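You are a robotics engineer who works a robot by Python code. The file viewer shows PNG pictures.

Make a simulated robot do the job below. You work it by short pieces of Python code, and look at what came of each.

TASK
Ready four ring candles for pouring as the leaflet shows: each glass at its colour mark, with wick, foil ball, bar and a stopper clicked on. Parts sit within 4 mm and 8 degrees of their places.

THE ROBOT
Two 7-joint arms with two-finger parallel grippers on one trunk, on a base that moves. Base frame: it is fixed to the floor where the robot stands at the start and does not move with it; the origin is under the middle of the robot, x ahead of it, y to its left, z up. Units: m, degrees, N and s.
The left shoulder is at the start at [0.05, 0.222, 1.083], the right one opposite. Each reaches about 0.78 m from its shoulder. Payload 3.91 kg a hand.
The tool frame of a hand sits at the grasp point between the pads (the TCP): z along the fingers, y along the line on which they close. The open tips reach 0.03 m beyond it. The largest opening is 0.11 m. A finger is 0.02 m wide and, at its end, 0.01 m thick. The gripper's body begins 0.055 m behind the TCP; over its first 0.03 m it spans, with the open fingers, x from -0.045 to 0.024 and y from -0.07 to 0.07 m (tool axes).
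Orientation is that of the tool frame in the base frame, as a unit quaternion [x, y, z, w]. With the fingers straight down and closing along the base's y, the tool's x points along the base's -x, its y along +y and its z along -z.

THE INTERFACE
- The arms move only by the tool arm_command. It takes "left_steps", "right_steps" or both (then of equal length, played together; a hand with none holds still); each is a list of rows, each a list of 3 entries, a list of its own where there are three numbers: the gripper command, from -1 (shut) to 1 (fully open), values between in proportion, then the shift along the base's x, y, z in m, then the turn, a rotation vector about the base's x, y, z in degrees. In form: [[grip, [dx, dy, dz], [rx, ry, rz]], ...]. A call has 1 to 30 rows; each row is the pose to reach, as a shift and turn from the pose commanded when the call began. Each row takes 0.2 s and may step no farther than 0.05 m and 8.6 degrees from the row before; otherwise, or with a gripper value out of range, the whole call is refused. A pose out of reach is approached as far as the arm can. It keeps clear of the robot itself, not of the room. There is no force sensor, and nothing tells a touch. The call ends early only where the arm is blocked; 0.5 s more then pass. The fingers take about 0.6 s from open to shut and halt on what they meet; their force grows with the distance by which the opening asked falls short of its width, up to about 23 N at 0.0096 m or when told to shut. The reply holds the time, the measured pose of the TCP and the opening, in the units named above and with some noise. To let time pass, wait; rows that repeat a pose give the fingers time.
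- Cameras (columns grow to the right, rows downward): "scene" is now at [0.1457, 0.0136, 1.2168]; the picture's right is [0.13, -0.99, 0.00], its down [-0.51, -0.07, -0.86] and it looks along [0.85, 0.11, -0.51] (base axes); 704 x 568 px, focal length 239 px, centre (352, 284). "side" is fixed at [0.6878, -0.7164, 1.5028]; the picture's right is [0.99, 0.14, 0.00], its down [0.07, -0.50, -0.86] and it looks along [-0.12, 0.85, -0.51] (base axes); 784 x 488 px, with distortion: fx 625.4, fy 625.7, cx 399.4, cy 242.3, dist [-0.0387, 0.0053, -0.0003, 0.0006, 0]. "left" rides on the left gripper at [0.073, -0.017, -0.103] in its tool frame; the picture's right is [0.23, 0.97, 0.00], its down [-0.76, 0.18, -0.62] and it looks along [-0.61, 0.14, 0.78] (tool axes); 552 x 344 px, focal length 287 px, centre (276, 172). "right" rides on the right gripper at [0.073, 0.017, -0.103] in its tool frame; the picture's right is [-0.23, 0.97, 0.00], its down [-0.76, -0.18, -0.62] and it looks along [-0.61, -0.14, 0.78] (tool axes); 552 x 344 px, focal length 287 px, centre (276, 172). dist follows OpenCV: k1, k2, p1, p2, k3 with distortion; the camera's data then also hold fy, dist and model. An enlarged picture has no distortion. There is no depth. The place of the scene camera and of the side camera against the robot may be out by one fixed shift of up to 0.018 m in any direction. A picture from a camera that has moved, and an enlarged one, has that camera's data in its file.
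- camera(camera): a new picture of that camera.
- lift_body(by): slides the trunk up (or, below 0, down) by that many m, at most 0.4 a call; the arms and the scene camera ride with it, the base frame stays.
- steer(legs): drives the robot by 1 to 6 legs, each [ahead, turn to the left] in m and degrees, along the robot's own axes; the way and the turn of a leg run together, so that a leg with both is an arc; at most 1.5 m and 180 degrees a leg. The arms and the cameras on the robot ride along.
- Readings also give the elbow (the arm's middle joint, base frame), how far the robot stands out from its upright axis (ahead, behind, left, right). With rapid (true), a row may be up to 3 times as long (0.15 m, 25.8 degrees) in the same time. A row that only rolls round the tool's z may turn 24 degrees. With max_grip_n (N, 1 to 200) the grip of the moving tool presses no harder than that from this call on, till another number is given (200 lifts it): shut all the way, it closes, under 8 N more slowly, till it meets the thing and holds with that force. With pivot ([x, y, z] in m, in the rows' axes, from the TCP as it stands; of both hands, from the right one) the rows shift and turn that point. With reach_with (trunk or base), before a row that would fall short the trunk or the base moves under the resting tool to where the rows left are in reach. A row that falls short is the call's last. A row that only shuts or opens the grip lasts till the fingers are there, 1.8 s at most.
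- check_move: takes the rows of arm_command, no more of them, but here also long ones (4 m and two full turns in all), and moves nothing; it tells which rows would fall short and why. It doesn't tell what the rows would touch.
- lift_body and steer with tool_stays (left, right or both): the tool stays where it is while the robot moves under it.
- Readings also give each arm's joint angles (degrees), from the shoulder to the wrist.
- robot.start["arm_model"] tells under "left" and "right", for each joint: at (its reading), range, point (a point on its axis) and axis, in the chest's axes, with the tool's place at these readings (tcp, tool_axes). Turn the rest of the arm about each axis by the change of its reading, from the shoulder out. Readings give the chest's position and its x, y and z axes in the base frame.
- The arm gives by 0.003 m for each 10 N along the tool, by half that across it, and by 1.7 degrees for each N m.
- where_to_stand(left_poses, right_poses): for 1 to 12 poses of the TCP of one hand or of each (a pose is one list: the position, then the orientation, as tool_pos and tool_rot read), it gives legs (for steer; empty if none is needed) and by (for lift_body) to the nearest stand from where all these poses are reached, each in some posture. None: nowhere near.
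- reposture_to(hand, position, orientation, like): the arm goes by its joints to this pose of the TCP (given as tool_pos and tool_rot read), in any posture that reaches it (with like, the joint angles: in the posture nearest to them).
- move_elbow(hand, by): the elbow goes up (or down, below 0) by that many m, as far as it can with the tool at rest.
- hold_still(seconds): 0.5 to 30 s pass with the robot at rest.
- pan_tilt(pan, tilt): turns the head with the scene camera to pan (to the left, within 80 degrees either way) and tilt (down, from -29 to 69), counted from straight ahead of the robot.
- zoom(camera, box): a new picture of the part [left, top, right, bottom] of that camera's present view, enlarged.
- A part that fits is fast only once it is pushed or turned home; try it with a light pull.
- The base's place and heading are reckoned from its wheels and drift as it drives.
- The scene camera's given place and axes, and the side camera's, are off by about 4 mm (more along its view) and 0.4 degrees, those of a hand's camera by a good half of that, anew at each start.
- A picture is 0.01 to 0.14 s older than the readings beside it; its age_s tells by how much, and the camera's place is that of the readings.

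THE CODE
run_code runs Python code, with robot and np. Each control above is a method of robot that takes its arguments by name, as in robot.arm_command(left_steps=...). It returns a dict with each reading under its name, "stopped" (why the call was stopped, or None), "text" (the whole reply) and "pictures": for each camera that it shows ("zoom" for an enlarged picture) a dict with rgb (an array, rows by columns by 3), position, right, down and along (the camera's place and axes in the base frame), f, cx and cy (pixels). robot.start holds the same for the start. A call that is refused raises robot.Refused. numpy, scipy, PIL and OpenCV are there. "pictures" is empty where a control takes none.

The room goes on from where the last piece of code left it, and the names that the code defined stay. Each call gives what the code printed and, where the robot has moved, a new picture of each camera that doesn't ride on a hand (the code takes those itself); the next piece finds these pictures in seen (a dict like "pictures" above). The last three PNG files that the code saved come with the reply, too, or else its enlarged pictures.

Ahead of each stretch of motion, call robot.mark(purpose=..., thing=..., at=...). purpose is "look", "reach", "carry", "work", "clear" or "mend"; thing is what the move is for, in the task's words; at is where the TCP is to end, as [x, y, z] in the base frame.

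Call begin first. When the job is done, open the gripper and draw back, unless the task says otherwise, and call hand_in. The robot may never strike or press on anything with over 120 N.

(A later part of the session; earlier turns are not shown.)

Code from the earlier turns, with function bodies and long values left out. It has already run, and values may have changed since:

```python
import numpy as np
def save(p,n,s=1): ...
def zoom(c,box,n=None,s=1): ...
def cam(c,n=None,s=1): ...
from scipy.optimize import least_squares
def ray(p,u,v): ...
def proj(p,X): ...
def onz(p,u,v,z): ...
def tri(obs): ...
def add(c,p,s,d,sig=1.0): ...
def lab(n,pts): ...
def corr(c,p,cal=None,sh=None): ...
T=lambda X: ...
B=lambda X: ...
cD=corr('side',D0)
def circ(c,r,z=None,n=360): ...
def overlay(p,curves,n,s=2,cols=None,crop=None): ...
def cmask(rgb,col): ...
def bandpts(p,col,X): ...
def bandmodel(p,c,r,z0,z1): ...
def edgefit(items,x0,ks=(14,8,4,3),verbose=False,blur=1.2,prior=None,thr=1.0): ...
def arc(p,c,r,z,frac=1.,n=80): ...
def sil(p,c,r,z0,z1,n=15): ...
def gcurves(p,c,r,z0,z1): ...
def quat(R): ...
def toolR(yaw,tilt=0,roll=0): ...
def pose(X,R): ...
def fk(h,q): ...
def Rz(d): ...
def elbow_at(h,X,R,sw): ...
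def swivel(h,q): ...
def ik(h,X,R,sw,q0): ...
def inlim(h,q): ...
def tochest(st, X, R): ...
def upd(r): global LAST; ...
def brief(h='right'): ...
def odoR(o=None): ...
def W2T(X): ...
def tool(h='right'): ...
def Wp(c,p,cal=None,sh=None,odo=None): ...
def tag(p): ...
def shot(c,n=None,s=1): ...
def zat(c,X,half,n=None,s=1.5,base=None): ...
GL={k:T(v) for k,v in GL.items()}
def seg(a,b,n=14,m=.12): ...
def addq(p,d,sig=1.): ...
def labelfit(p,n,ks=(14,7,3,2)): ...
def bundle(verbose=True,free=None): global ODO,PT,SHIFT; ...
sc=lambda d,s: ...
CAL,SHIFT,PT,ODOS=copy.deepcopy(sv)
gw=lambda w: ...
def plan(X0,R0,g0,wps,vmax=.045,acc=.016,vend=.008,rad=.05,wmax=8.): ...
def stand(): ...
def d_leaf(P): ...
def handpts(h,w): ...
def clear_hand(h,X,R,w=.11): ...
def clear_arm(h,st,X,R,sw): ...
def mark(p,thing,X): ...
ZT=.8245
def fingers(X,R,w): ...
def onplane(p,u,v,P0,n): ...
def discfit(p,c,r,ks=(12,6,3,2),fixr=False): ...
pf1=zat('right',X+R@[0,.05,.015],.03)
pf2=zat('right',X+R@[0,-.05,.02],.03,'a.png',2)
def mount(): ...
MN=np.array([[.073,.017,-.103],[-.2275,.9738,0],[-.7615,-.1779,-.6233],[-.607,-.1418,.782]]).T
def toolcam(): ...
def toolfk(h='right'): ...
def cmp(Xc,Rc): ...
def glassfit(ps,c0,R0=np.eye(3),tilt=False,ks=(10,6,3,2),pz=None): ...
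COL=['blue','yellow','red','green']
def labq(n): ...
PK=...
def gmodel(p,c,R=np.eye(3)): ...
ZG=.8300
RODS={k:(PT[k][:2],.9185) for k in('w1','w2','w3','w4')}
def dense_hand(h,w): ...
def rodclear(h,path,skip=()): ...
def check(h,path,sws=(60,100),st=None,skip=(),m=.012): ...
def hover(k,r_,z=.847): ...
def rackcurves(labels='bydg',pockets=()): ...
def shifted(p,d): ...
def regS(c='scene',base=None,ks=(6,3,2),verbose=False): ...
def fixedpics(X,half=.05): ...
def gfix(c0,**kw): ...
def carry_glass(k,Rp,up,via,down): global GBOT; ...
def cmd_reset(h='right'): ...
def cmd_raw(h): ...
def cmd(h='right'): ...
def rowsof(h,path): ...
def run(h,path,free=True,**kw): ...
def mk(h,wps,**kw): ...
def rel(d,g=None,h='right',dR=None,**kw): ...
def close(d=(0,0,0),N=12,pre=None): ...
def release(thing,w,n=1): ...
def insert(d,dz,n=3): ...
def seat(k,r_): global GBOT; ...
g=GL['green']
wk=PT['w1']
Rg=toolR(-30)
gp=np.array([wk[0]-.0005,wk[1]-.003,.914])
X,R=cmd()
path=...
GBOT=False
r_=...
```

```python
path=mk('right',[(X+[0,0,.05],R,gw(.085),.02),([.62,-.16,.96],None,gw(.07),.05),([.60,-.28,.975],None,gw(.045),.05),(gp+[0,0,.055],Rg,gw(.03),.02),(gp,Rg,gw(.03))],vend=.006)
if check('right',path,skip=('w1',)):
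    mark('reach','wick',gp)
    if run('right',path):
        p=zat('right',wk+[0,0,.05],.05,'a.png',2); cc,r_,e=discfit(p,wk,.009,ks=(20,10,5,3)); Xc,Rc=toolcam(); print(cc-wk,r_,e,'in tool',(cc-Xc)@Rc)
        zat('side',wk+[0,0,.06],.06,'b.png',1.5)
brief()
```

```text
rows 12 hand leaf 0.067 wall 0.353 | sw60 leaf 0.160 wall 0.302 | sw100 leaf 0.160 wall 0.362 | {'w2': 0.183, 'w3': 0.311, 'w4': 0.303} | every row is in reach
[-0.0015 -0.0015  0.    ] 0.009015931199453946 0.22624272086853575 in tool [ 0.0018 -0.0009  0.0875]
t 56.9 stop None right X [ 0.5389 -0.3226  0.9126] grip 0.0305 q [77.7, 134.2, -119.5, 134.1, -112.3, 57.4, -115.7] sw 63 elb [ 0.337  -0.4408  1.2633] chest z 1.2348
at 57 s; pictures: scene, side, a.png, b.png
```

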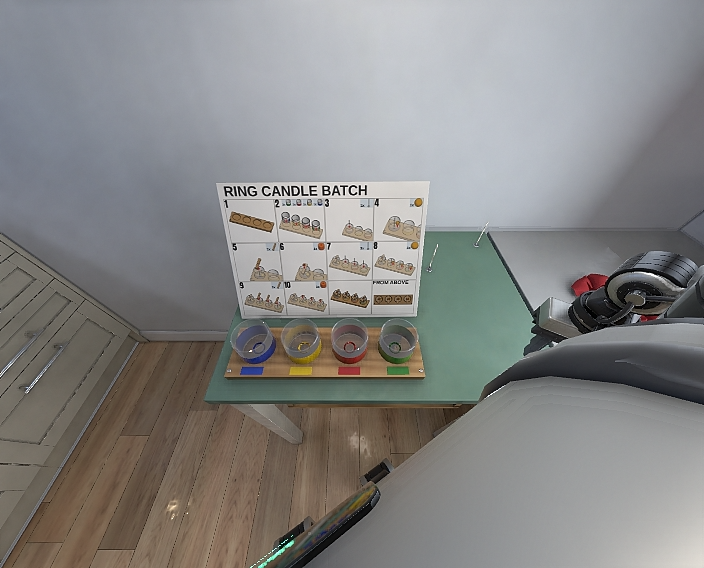

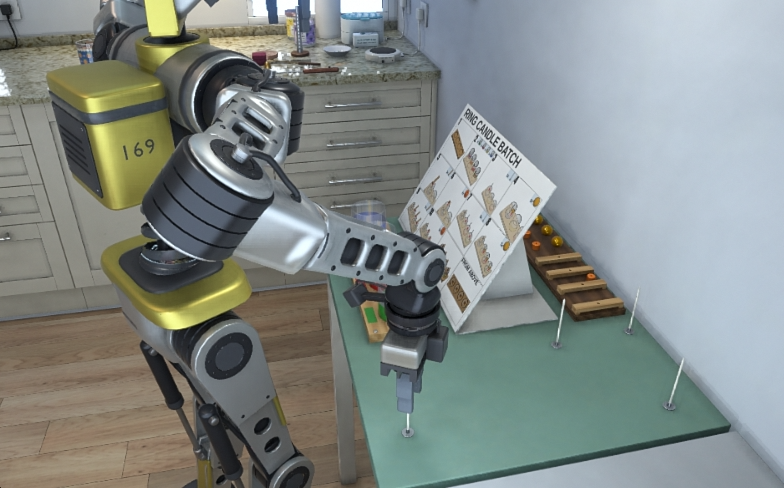

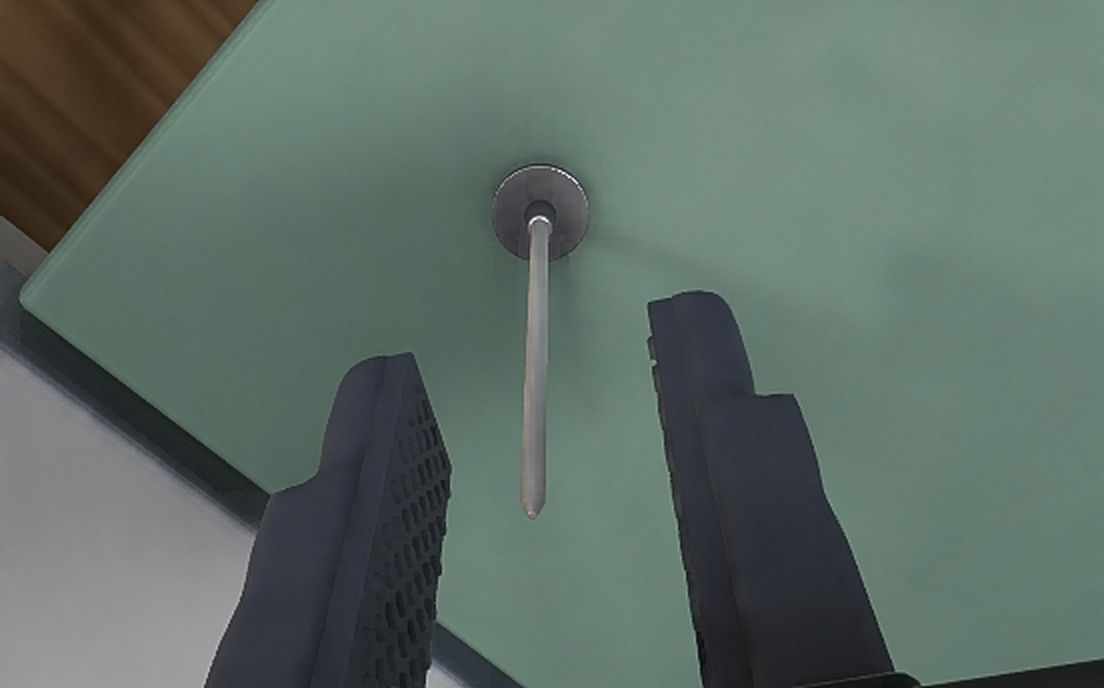

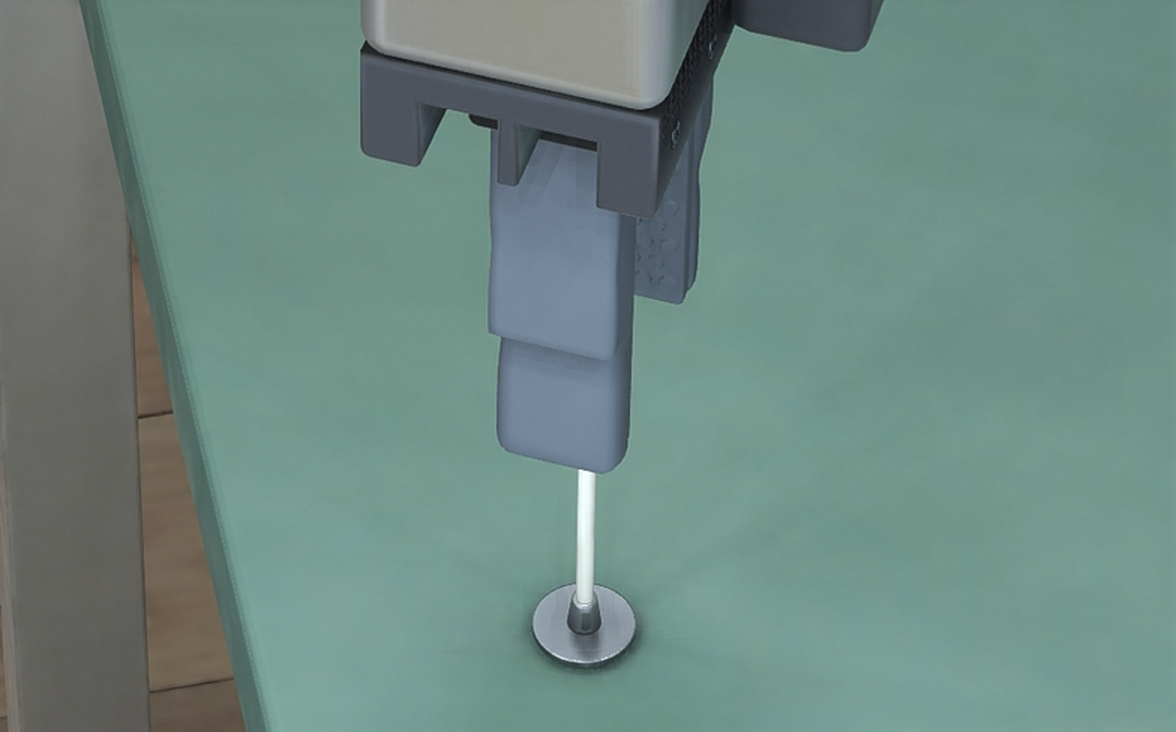

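```python
FO=[(pf1['raw'],.097,1,1,518/2,188/2),(pf1['raw'],.097,-1,1,521/2,382/2),(pf2['raw'],.097,1,-1,543/2,203/2),(pf2['raw'],.097,-1,-1,635/2,379/2),
    (p['raw'],.0305,1,1,647/2,302/2),(p['raw'],.0305,1,-1,411/2,352/2),(p['raw'],.0305,-1,-1,452/2,468/2)]
CALT=np.zeros(6)
def Tp(raw,cal=None):
    q=dict(raw); q['position'],q['right'],q['down'],q['along']=MN.T
    q=corr('right',q,CALT if cal is None else cal); q['raw']=raw; return q
def f(x):
    r=[(proj(Tp(raw,x[:6]),[sx*x[6],sy*(w/2+x[8]),x[7]])[0]-[u,v])/.7 for raw,w,sx,sy,u,v in FO]
    return np.concatenate(r+[x[:3]/[.0014,.0014,.002],x[3:6]/np.radians(.16),[(x[7]-.025)/.0007,x[8]/.0005]])
s=least_squares(f,np.r_[np.zeros(6),.009,.025,0],x_scale=.001); print(s.x*1000,np.degrees(s.x[3:6]),s.fun[:14]); CALT=s.x[:6]; print(Tp(p['raw'])['position'],CAL['right']*1000)
close(N=8); brief()
p=zat('right',wk+[0,0,.05],.05,'a.png',2); cc,r_,e=discfit(p,wk,.009,ks=(20,10,5,3)); Xc,Rc=toolcam(); print(cc-wk,r_,e,'in tool',(cc-Xc)@Rc)
zat('side',wk+[0,0,.06],.06,'b.png',1.5);
```

```text
[-0.0184  1.1406 -1.0102 -2.1388  1.1789 -6.6278  9.8819 25.2745  0.6581] [-0.1225  0.0675 -0.3797] [ 0.1978  0.5355  0.2685 -2.3623  0.9557 -0.9562 -0.4566  1.6727 -1.2504  0.5857  0.163  -0.5525 -0.4007  1.7273]
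[ 0.0727  0.0169 -0.1045] [-0.5698  0.541  -0.3967 -0.5891 -0.7168 -2.5304]
t 58.7 stop None right X [ 0.5386 -0.3222  0.9139] grip 0.0019 q [77.6, 134.4, -119.3, 134.3, -112.3, 57.5, -115.8] sw 63 elb [ 0.3279 -0.4387  1.2661] chest z 1.2346
[-0.0003  0.0006  0.    ] 0.0059847696445578516 0.900686627881507 in tool [-0.0001  0.0028  0.088 ]
at 59 s; pictures: scene, side, a.png, b.png
```

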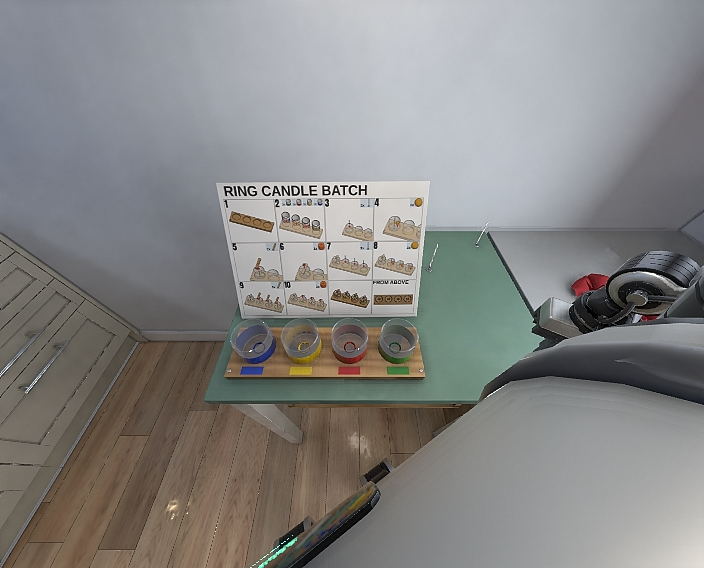

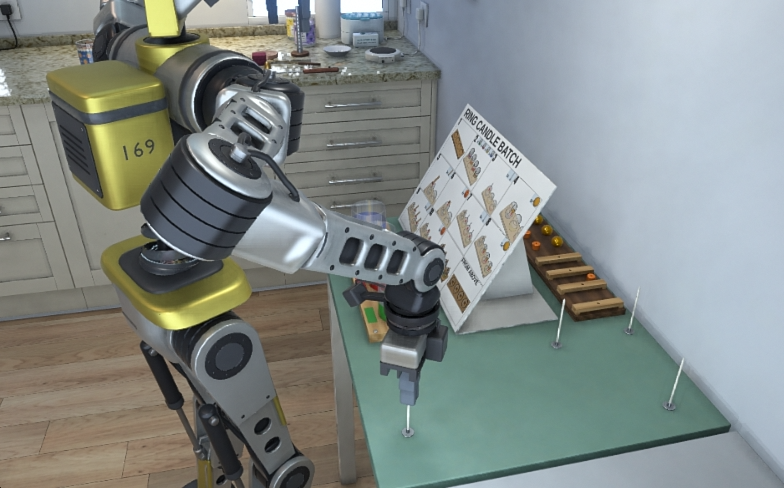

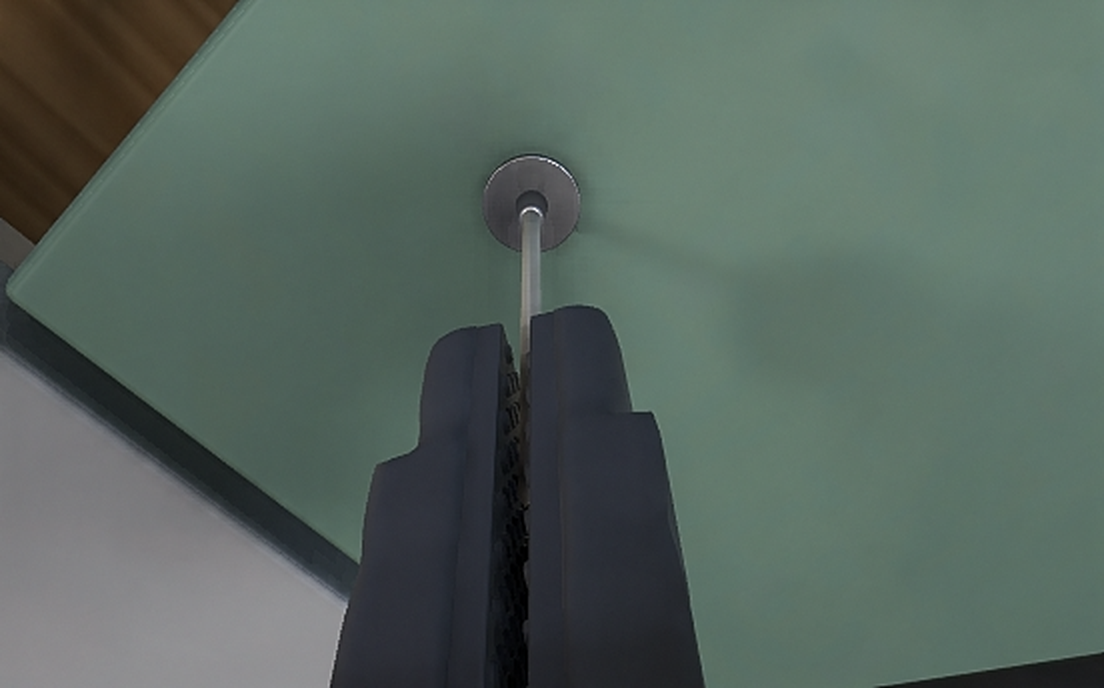

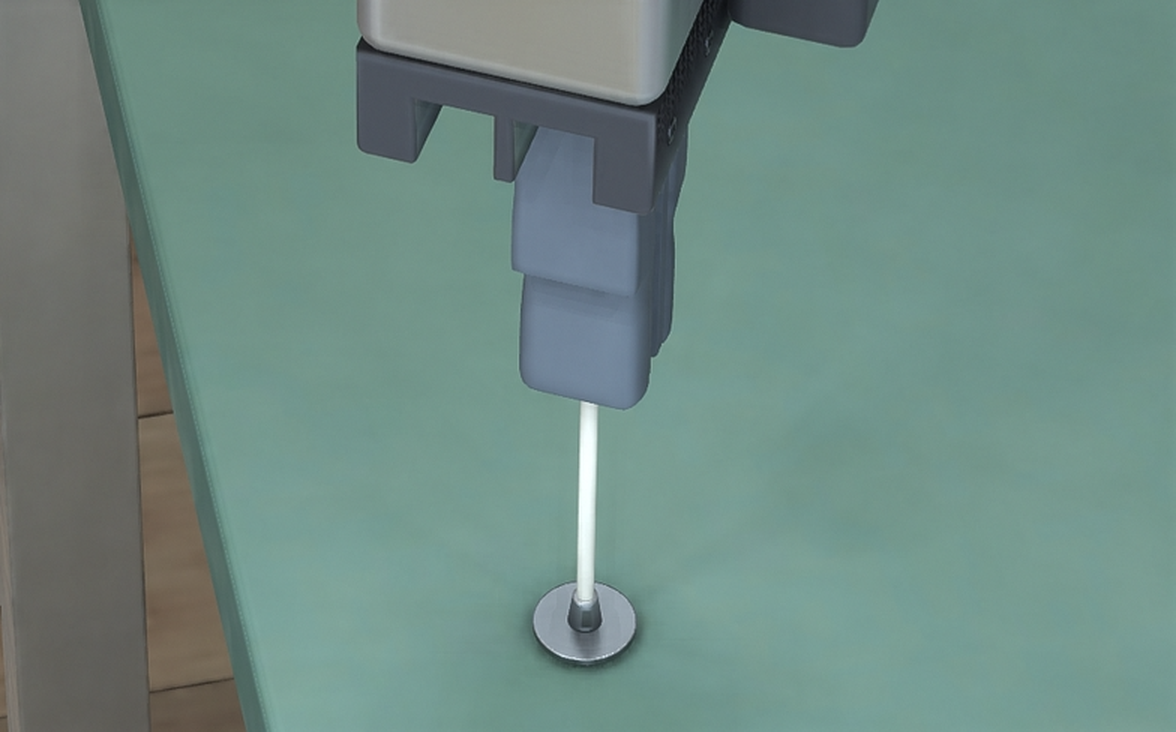

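```python
def tabT(c0,n=None):
    Xc,Rc=toolcam(); raw=zat('right',Xc+Rc@c0,.02)['raw']; q=Tp(raw)
    x,e=edgefit([(q,lambda x:[circ([x[0],x[1],c0[2]],.009,None,50)])],c0[:2],ks=(30,15,6,3)); c=np.r_[x,c0[2]]
    if n: overlay(q,[circ(c,.009,None,50)],n,2)
    return c,e
tb,e=tabT(np.array([.0018,0,.0875])); print(tb,e)
Rp=toolR(10); gl=GL['blue']; Xp=np.r_[gl[:2],.846]-Rp@tb-[.001,0,0]; X,R=cmd()
path=mk('right',[(X+[0,0,.04],R,None,.03),([.62,-.27,.99],None,None,.06),([.64,-.08,1.005],None,None,.08),(Xp+[0,0,.075],Rp,None,.02),(Xp,Rp,None)],vend=.006)
del RODS['w1']
def wickhover(k,tb):
    """tab against the ring, both seen by the hand camera"""
    Xc,Rc=toolcam(); gl=GL[k]; p=zat('right',np.r_[gl[:2],.84],.022,'a.png',2); pg=zat('right',np.r_[gl[:2],.87],.06)
    global GBOT; GBOT=False
    gh=glassfit([pg],np.r_[gl[:2],ZG],ks=(10,6,3,2))[0]
    zt=(Xc+Rc@tb)[2]-(gh[2]-ZG)
    q=Tp(p['raw']); tb2,e=tabT(tb); uv=proj(q,tb2)[0]; c=onz(p,*uv,zt+gh[2]-ZG)
    x,e2=edgefit([(p,lambda x:[circ([x[0],x[1],gh[2]+.0065],.013,None,60)])],gh[:2],ks=(12,6,3))
    print('glass',gh-gl,'ring',x-gl[:2],e2,'tab',tb2,e,'tab-glass',(c-gh)*1000,'tab-ring',(c[:2]-x)*1000)
    overlay(p,[circ(c,.009,None,40),circ([*x,gh[2]+.0065],.013,None,60)],'a.png',2)
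    return c-gh
if check('right',path):
    mark('carry','wick',Xp-[0,0,.011])
    if run('right',path):
        brief(); dd=wickhover('blue',tb)
        zat('side',np.r_[gl[:2],.89],.06,'b.png',1.5); zat('scene',np.r_[gl[:2],.87],.06,'c.png',1.5)
```

```text
[ 0.0008 -0.      0.0875] 0.7264920607769612
rows 18 hand leaf 0.084 wall 0.325 | sw60 leaf 0.162 wall 0.282 | sw100 leaf 0.089 wall 0.271 | {'w2': 0.187, 'w3': 0.301, 'w4': 0.308} | every row is in reach
t 62.8 stop None right X [0.5864 0.23   0.9341] grip 0.0025 q [76.2, 12.9, -93.9, 90.5, -103.4, 83.1, -81.4] sw 95 elb [ 0.6572 -0.0476  1.1651] chest z 1.2347
glass [-0.0008  0.0001 -0.0005] ring [-0.0013  0.0001] 0.26100646470707856 tab [0.0008 0.     0.0875] 0.5057095513927449 tab-glass [ 0.5891 -0.3926 15.5993] tab-ring [ 1.0801 -0.3636]
at 63 s; pictures: scene, side, a.png, b.png, c.png
```

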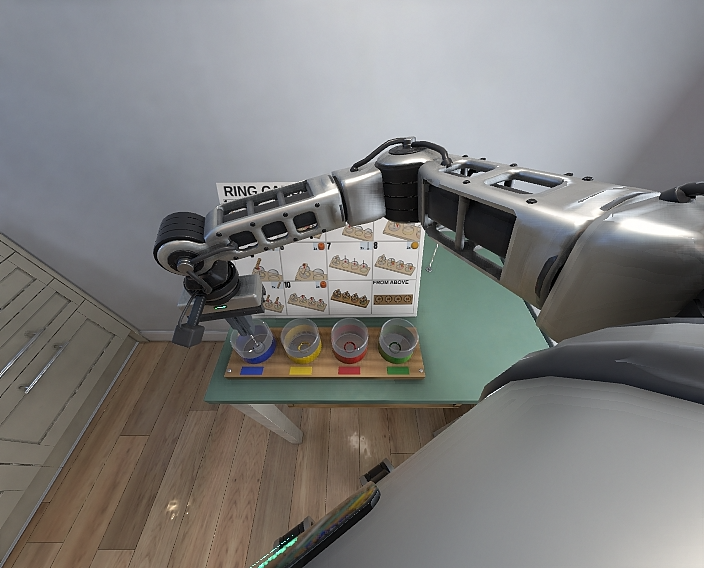

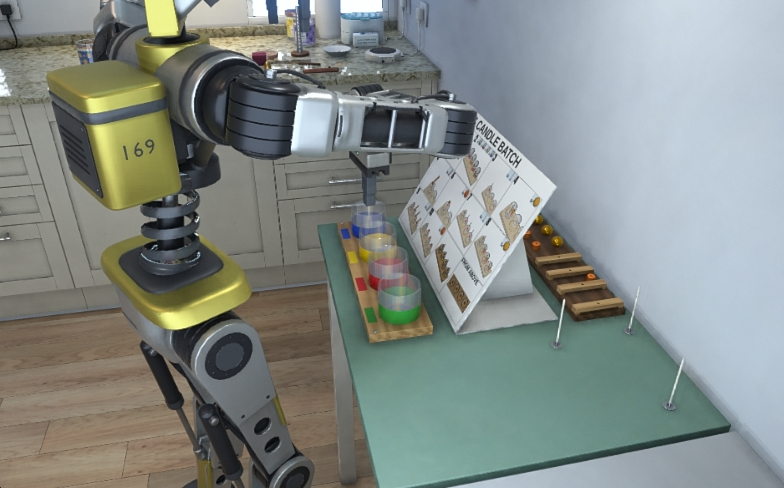

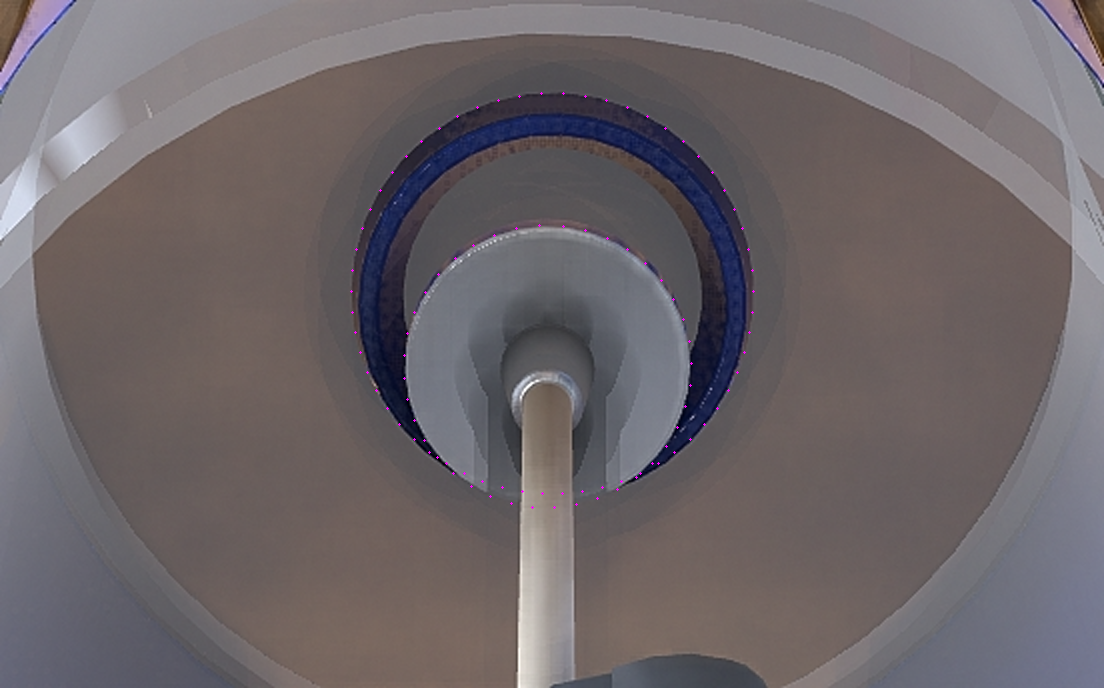

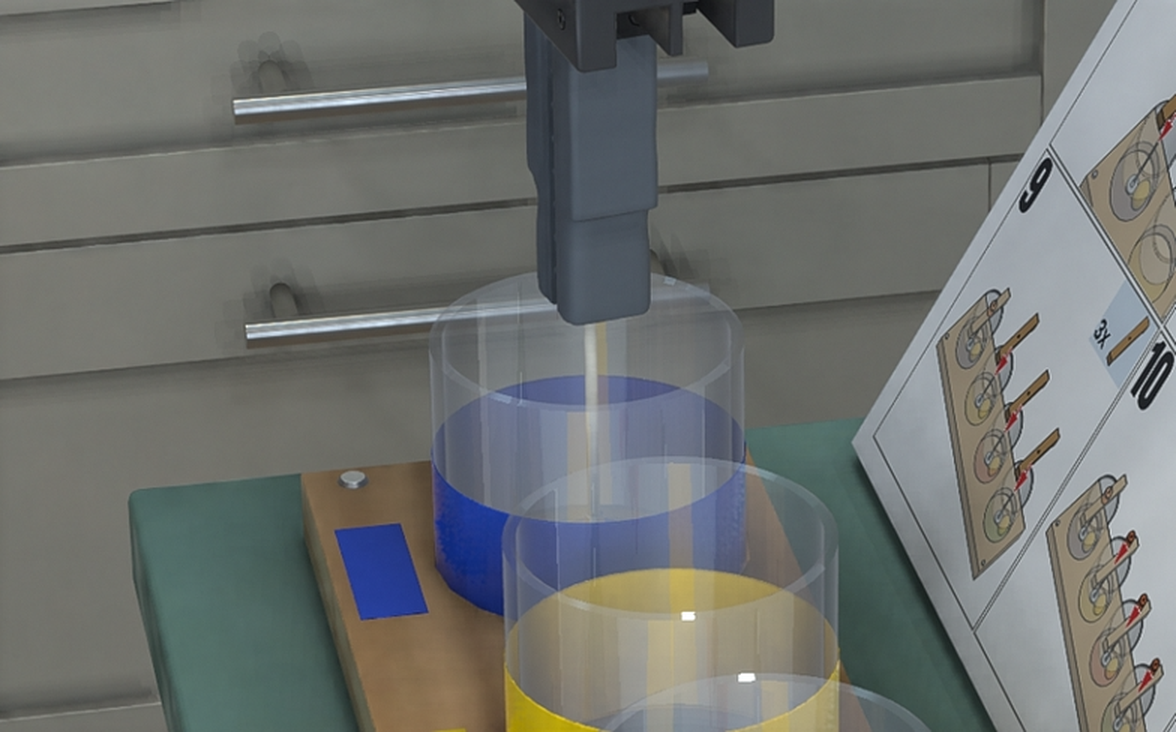

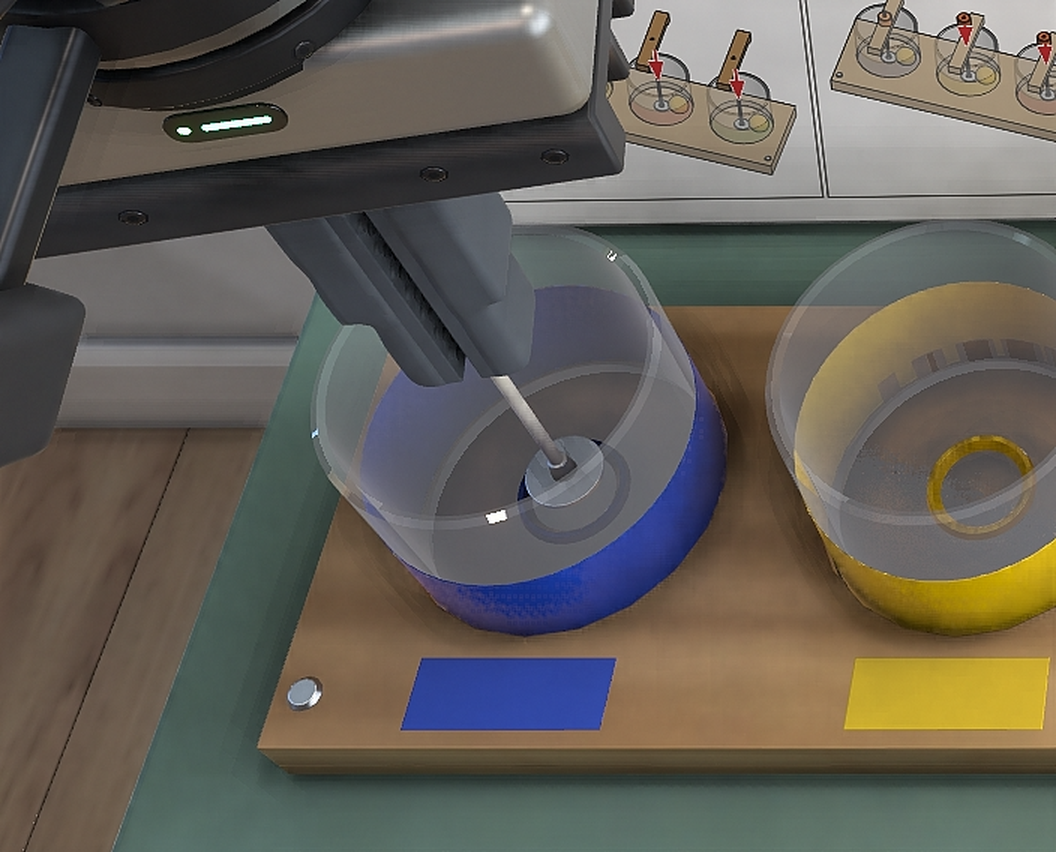

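```python
GBOT=False
pg=zat('right',np.r_[gl[:2],.87],.06); gh=glassfit([pg],np.r_[gl[:2],ZG],ks=(10,6,3,2))[0]
p=zat('right',np.r_[gl[:2],.84],.03)
print('floor edge (hand)',edgefit([(p,lambda x:[circ(gh,x[0],gh[2]+x[1],100)])],[.0337,.005],ks=(10,5,3)))
print('ring inner (hand)',edgefit([(p,lambda x:[arc(p,gh,x[0],gh[2]+x[1],.55)])],[.0097,.005],ks=(8,4,3)))
for k in('yellow','red'):
    ps=fixedpics(GL[k]+[0,0,.005],.03)
    print(k,'floor',edgefit([(ps[0],lambda x:[circ(GL[k],x[0],ZG+x[1],100)])],[.0337,.005],ks=(6,4,3)),'ring inner',edgefit([(ps[0],lambda x:[circ(GL[k],x[0],ZG+x[1],60)])],[.0097,.005],ks=(4,3,2)))
overlay(ps[0],[circ(GL[k],.0097,ZG+.005,30),circ(GL[k],.0337,ZG+.005,60),circ(GL[k],.0125,ZG+.008,40)],'a.png',2)
```

```text
floor edge (hand) (array([ 0.0344, -0.0001]), np.float64(0.45678837642425785))
ring inner (hand) (array([0.0097, 0.0024]), np.float64(0.7542805834996957))
reg scene [-0.0377 -0.0201] 0.49968314463699864
yellow floor (array([ 0.0342, -0.0003]), np.float64(0.5451302928265231)) ring inner (array([0.0097, 0.0045]), np.float64(0.28049103582495755))
reg scene [-0.0379 -0.0261] 0.4793941219981048
red floor (array([0.0342, 0.0041]), np.float64(0.6530879380836115)) ring inner (array([0.0098, 0.0048]), np.float64(0.2500815303929548))
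at 63 s; pictures: a.png
```

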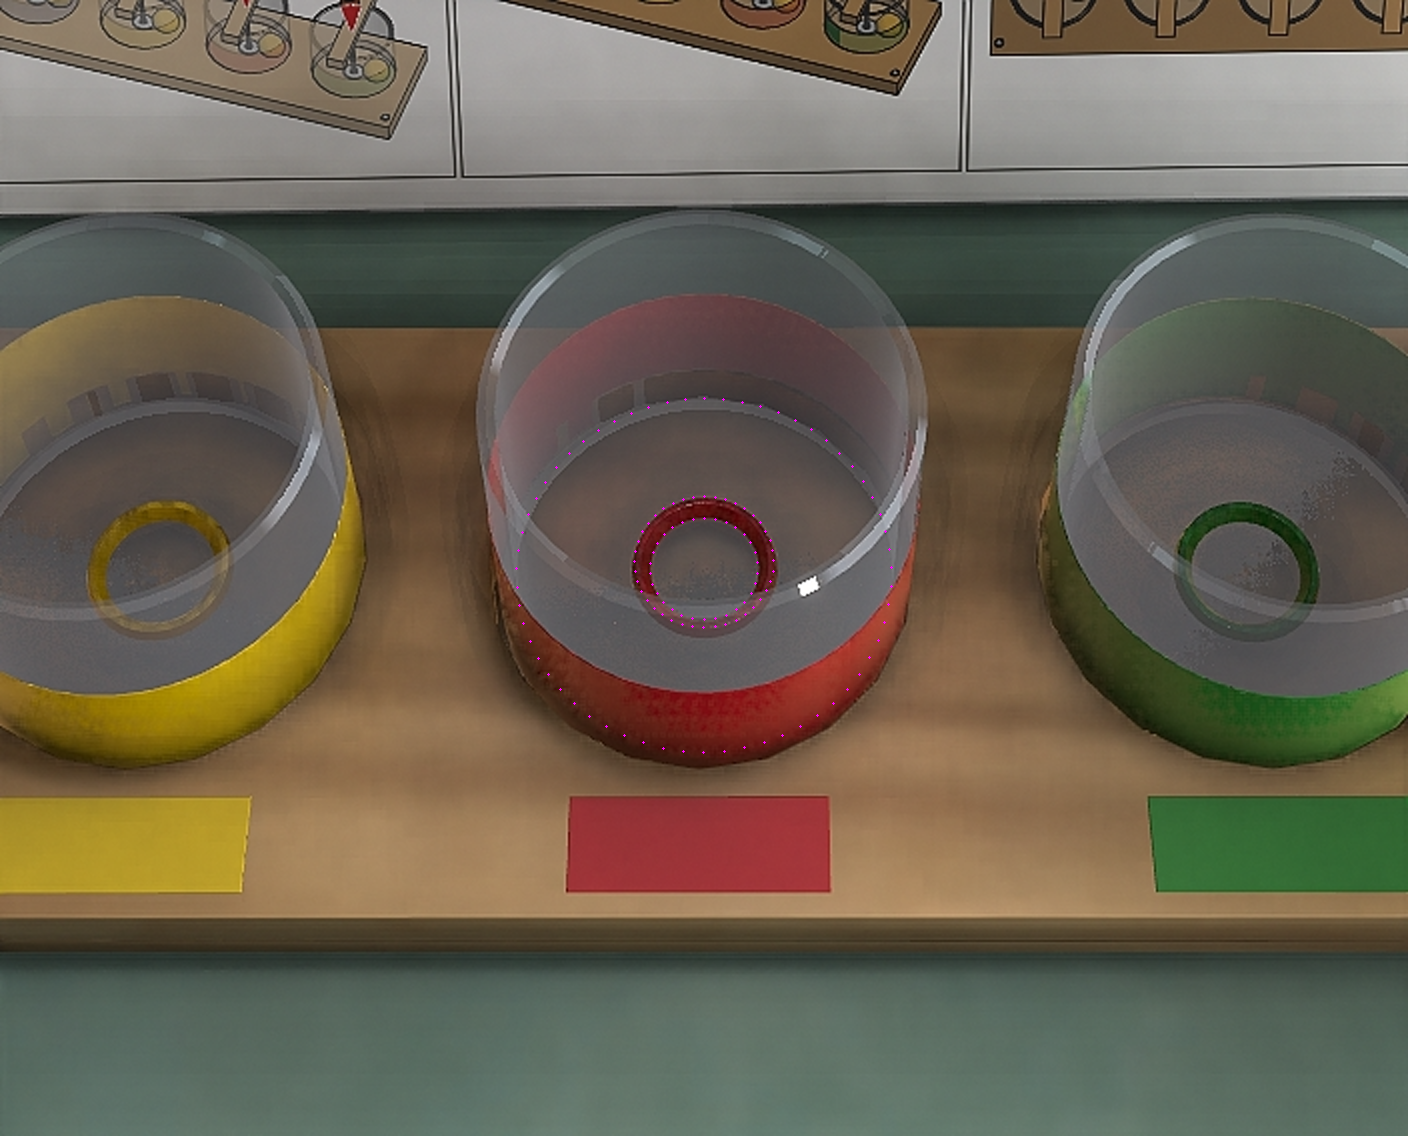

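```python
z0=tool()[0][2]
insert(-dd*.8,-.0108); brief(); print(tool()[0][2]-z0)
dd2=wickhover('blue',tb)
zat('scene',np.r_[gl[:2],.86],.04,'c.png',1.5);
```

```text
t 63.8 stop None right X [0.5835 0.2299 0.9254] grip 0.0025 q [75.4, 12.6, -94.5, 89.7, -104.1, 82.3, -81.5] sw 95 elb [ 0.655  -0.0455  1.1608] chest z 1.2348
-0.008700000000000041
glass [-0.0027  0.0008 -0.0006] ring [-0.0031  0.0007] 0.46418144353331736 tab [ 0.0008 -0.0001  0.0875] 0.6639679053908536 tab-glass [-0.5066  0.204   7.4605] tab-ring [-0.05    0.2158]
at 64 s; pictures: scene, side, a.png, c.png
```

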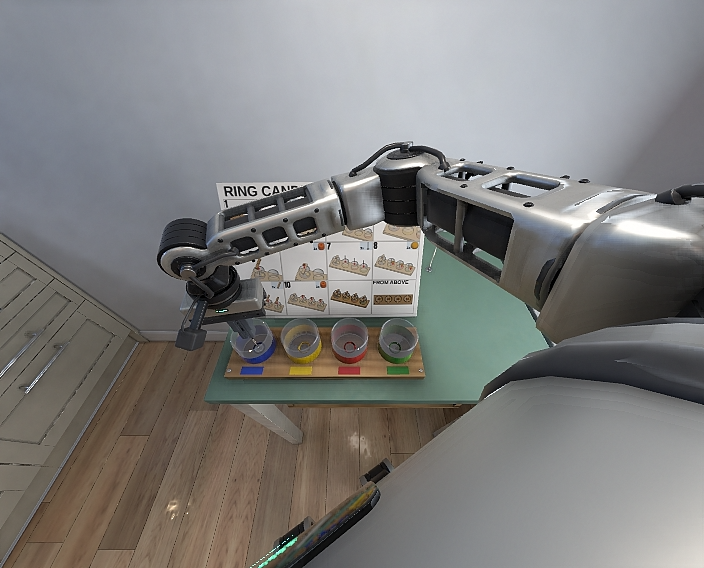

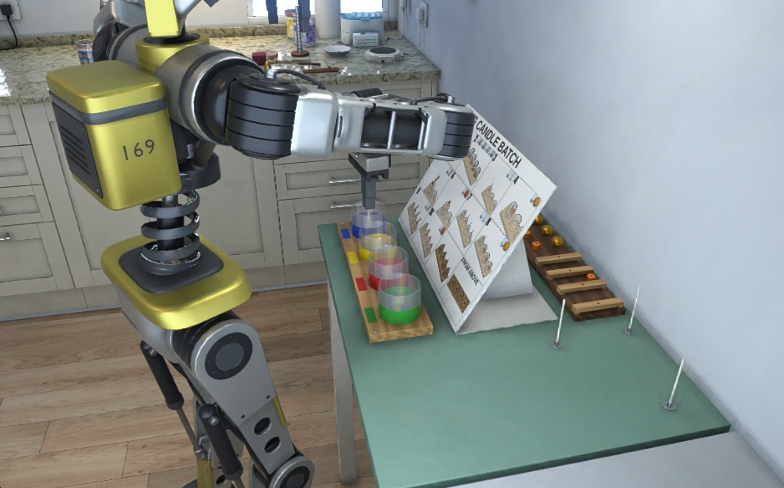

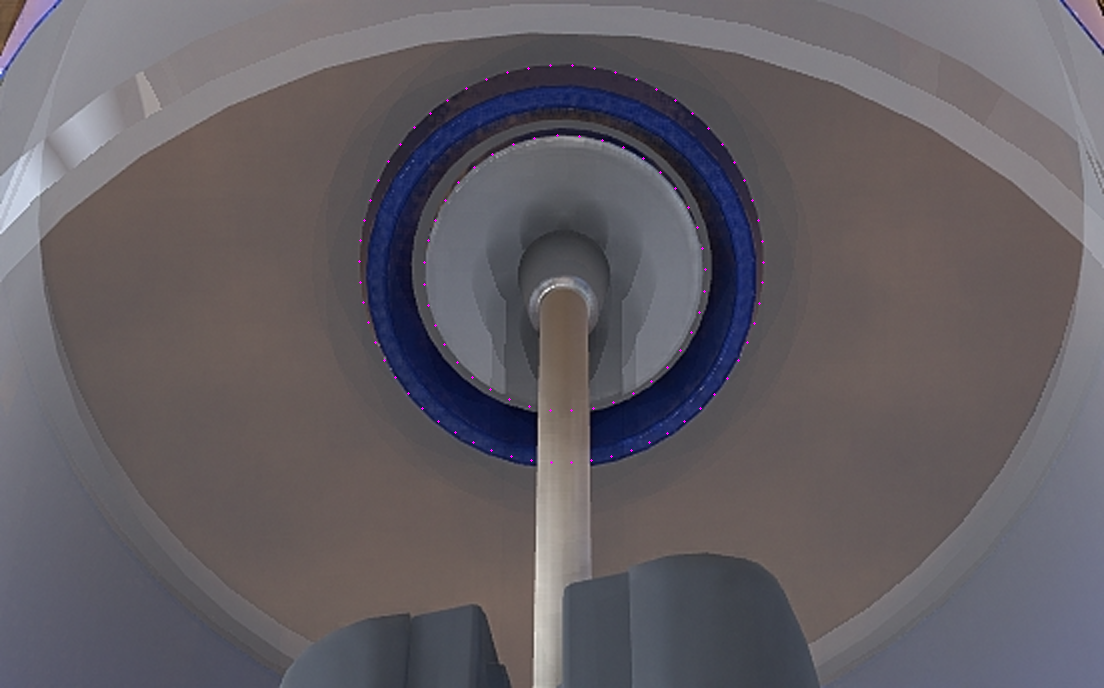

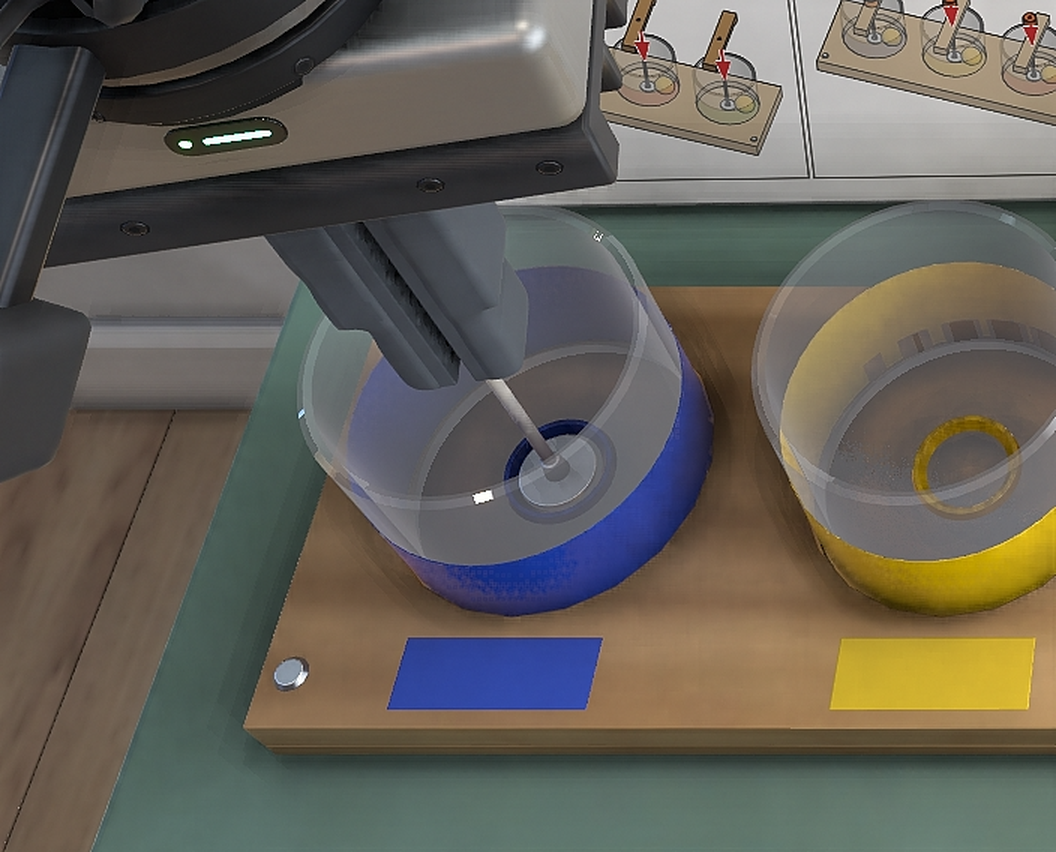

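```python
release('wick',.02); brief()
RODS['blue']=(GL['blue'][:2],.929)
st=stand(); D=shot('side')
pz=Wp('side',tag(zoom('side',[60,200,400,488],'a.png',1.5)))
def rob(P): return (np.asarray(P)-[st[0],st[1],0])@Rz(st[2])
ex=Rz(st[2])[:,0];ey=Rz(st[2])[:,1];C0=np.array([st[0],st[1],0])
print(st)
print('hip disc',rob(onplane(D,231,357,C0,ex)),'waist',rob(onplane(D,172,262,C0,ex)))
zat('right',np.r_[gl[:2],.88],.05,'b.png',2);
```

```text
t 64.7 stop None right X [0.5853 0.2307 0.9238] grip 0.0205 q [75.2, 12.6, -94.7, 89.6, -104.4, 82.1, -81.6] sw 95 elb [ 0.6592 -0.0465  1.1584] chest z 1.2347
(np.float64(0.23562879858122432), np.float64(0.01895003136741638), np.float64(29.90231275729565), np.float64(1.2342904010071492))
hip disc [-0.     -0.1179  0.8074] waist [-0.      0.0621  0.9094]
at 65 s; pictures: scene, side, a.png, b.png
```

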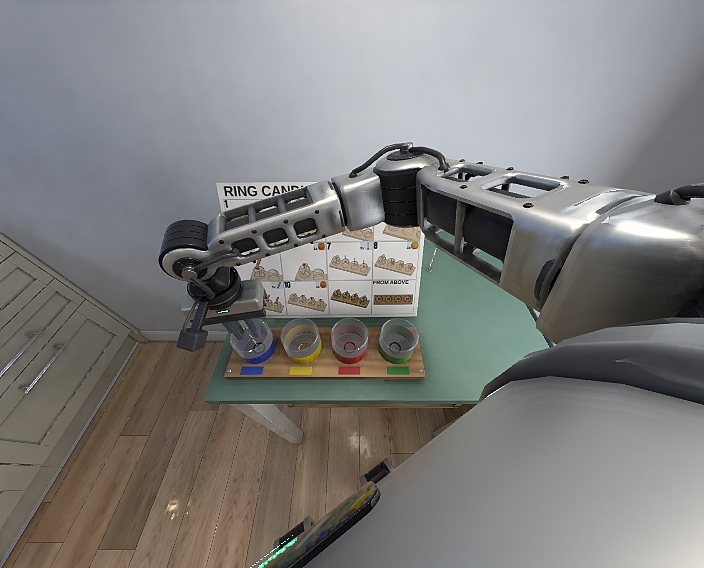

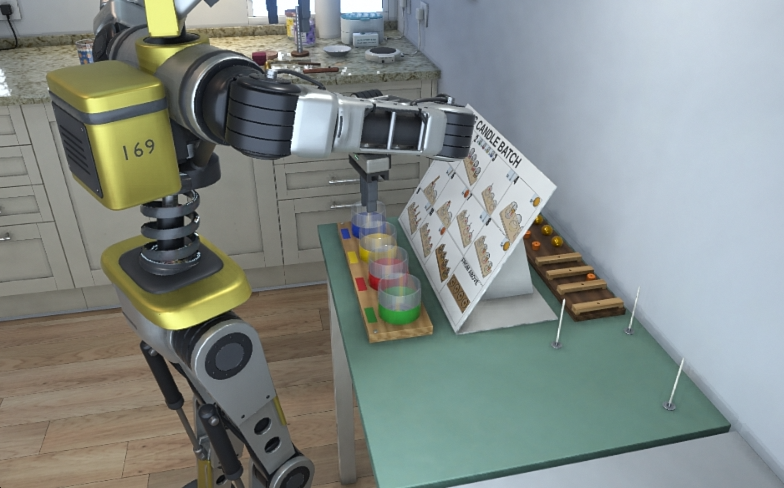

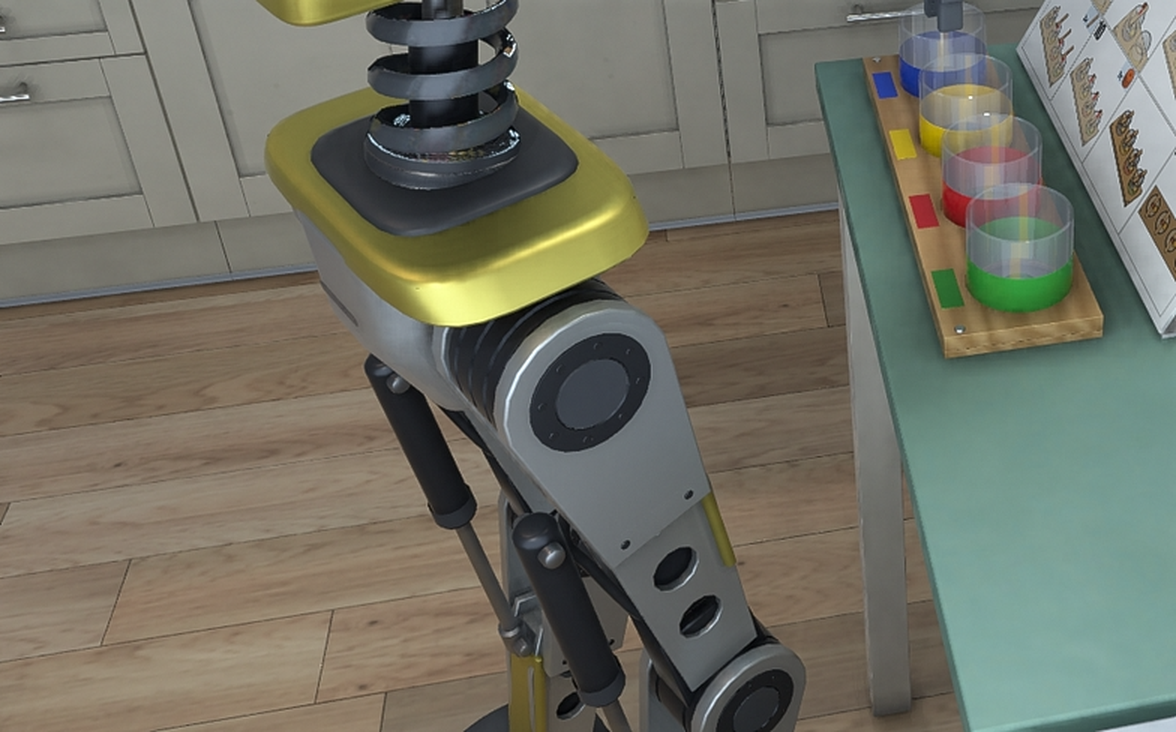

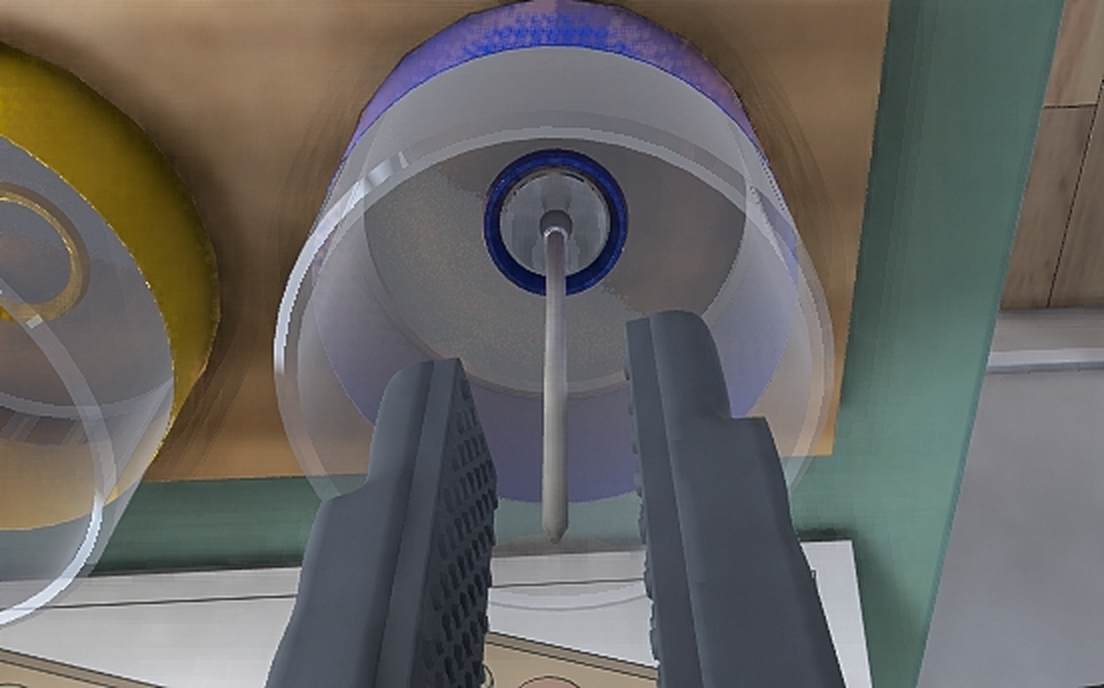

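```python
wa=rob(onplane(D,172,262,C0,ey)); print('waist',wa)
print('hip disc',rob(onplane(D,231,357,C0+ex*wa[0],ex)))
for z in(.92,.94): print('plate',[rob(onz(pz,u/1.5,v/1.5,z)) for u,v in[(648,225),(440,305),(268,140)]])
for y in(.14,.16): print('knee',rob(onplane(pz,757/1.5,708/1.5,C0-ey*y,ey)),rob(onplane(pz,805/1.5,690/1.5,C0-ey*y,ey)))
for y in(.08,.1): print('pack',rob(onplane(D,48,80,C0+ey*y,ey)),rob(onplane(D,100,115,C0-ey*y,ey)))
o,d=ray(pz,500/1.5,706/1.5); o1,d1=rob(o),d@Rz(st[2]); o0,d0=ray(cD,118,482)
A=sum(np.eye(3)-np.outer(d,d) for d in(d0,d1)); Xw=np.linalg.solve(A,sum((np.eye(3)-np.outer(d,d))@o for o,d in((o0,d0),(o1,d1)))); print('wheel top',Xw,np.linalg.norm(np.cross(Xw-o0,d0)))
Rt=toolR(-90)
def window(st,X,R,m=.012):
    ok=[]
    for sw in range(-60,101,10):
        c=min(clear_arm('right',st,X,R,sw))
        if c>m: ok.append((sw,c))
    return (ok[0][0],ok[-1][0],round(max(c for _,c in ok),3)) if ok else None
TG={'ball4':[.954,.247,.868],'ball3':[.954,.197,.868],'ball1':[.954,.097,.868],'st3':[.9085,.197,.864],'st1':[.9085,.097,.864],'bar4':[.93,.035,.866],'bar1':[.93,-.125,.866],'stx':[.961,-.04,.864]}
for s_ in[(.27,.06,60,1.24),(.27,.06,75,1.24),(.27,.06,90,1.24),(.27,.12,75,1.24),(.27,.12,90,1.24)]:
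    print(s_,{k:window(s_,np.array(v),Rt) for k,v in TG.items()})
print({k:np.round(clear_hand('right',np.array(v),Rt,.04),3) for k,v in TG.items()})
```

```text
waist [-0.022  -0.      0.9475]
hip disc [-0.022  -0.1683  0.8521]
plate [array([ 0.0525, -0.1198,  0.92  ]), array([-0.0833, -0.11  ,  0.92  ]), array([-0.0892,  0.1486,  0.92  ])]
plate [array([ 0.039 , -0.1466,  0.94  ]), array([-0.0921, -0.1372,  0.94  ]), array([-0.0978,  0.1125,  0.94  ])]
knee [ 0.0792 -0.14    0.4527] [ 0.1247 -0.14    0.4365]
knee [ 0.0681 -0.16    0.4805] [ 0.1124 -0.16    0.4647]
pack [-0.1149  0.08    1.2511] [-0.1027 -0.08    1.2371]
pack [-0.1103  0.1     1.2461] [-0.1085 -0.1     1.2435]
wheel top [-0.0445  0.087   0.3506] 0.0005688070714251838
(0.27, 0.06, 60, 1.24) {'ball4': (0, 30, np.float64(0.015)), 'ball3': (-30, 50, np.float64(0.023)), 'ball1': (-40, 60, np.float64(0.023)), 'st3': (20, 30, np.float64(0.012)), 'st1': (-10, 40, np.float64(0.016)), 'bar4': (-40, 50, np.float64(0.03)), 'bar1': (-50, 30, np.float64(0.027)), 'stx': (-50, 50, np.float64(0.016))}
(0.27, 0.06, 75, 1.24) {'ball4': (-40, 60, np.float64(0.023)), 'ball3': (-40, 60, np.float64(0.023)), 'ball1': (-50, 60, np.float64(0.023)), 'st3': (-10, 50, np.float64(0.019)), 'st1': (-30, 40, np.float64(0.02)), 'bar4': (-50, 50, np.float64(0.033)), 'bar1': (-60, 20, np.float64(0.027)), 'stx': (-60, 50, np.float64(0.016))}
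(0.27, 0.06, 90, 1.24) {'ball4': (-40, 60, np.float64(0.023)), 'ball3': (-50, 60, np.float64(0.023)), 'ball1': (-60, 50, np.float64(0.023)), 'st3': (-20, 40, np.float64(0.019)), 'st1': (-30, 30, np.float64(0.019)), 'bar4': (-50, 40, np.float64(0.031)), 'bar1': (-50, 0, np.float64(0.018)), 'stx': (-60, 40, np.float64(0.016))}
(0.27, 0.12, 75, 1.24) {'ball4': (-50, 60, np.float64(0.023)), 'ball3': (-50, 60, np.float64(0.023)), 'ball1': (-60, 60, np.float64(0.023)), 'st3': (-20, 40, np.float64(0.021)), 'st1': (-30, 30, np.float64(0.021)), 'bar4': (-60, 40, np.float64(0.033)), 'bar1': (-50, 10, np.float64(0.02)), 'stx': (-60, 40, np.float64(0.016))}
(0.27, 0.12, 90, 1.24) {'ball4': (-50, 60, np.float64(0.023)), 'ball3': (-50, 60, np.float64(0.023)), 'ball1': (-60, 50, np.float64(0.023)), 'st3': (-30, 30, np.float64(0.02)), 'st1': (-40, 20, np.float64(0.019)), 'bar4': (-60, 30, np.float64(0.029)), 'bar1': None, 'stx': (-50, 20, np.float64(0.016))}
{'ball4': array([ 0.088, -0.004]), 'ball3': array([ 0.087, -0.004]), 'ball1': array([ 0.086, -0.004]), 'st3': array([0.044, 0.041]), 'st1': array([0.043, 0.041]), 'bar4': array([0.062, 0.02 ]), 'bar1': array([0.06, 0.02]), 'stx': array([ 0.092, -0.011])}
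at 65 s; pictures: none, as the robot has not moved
```

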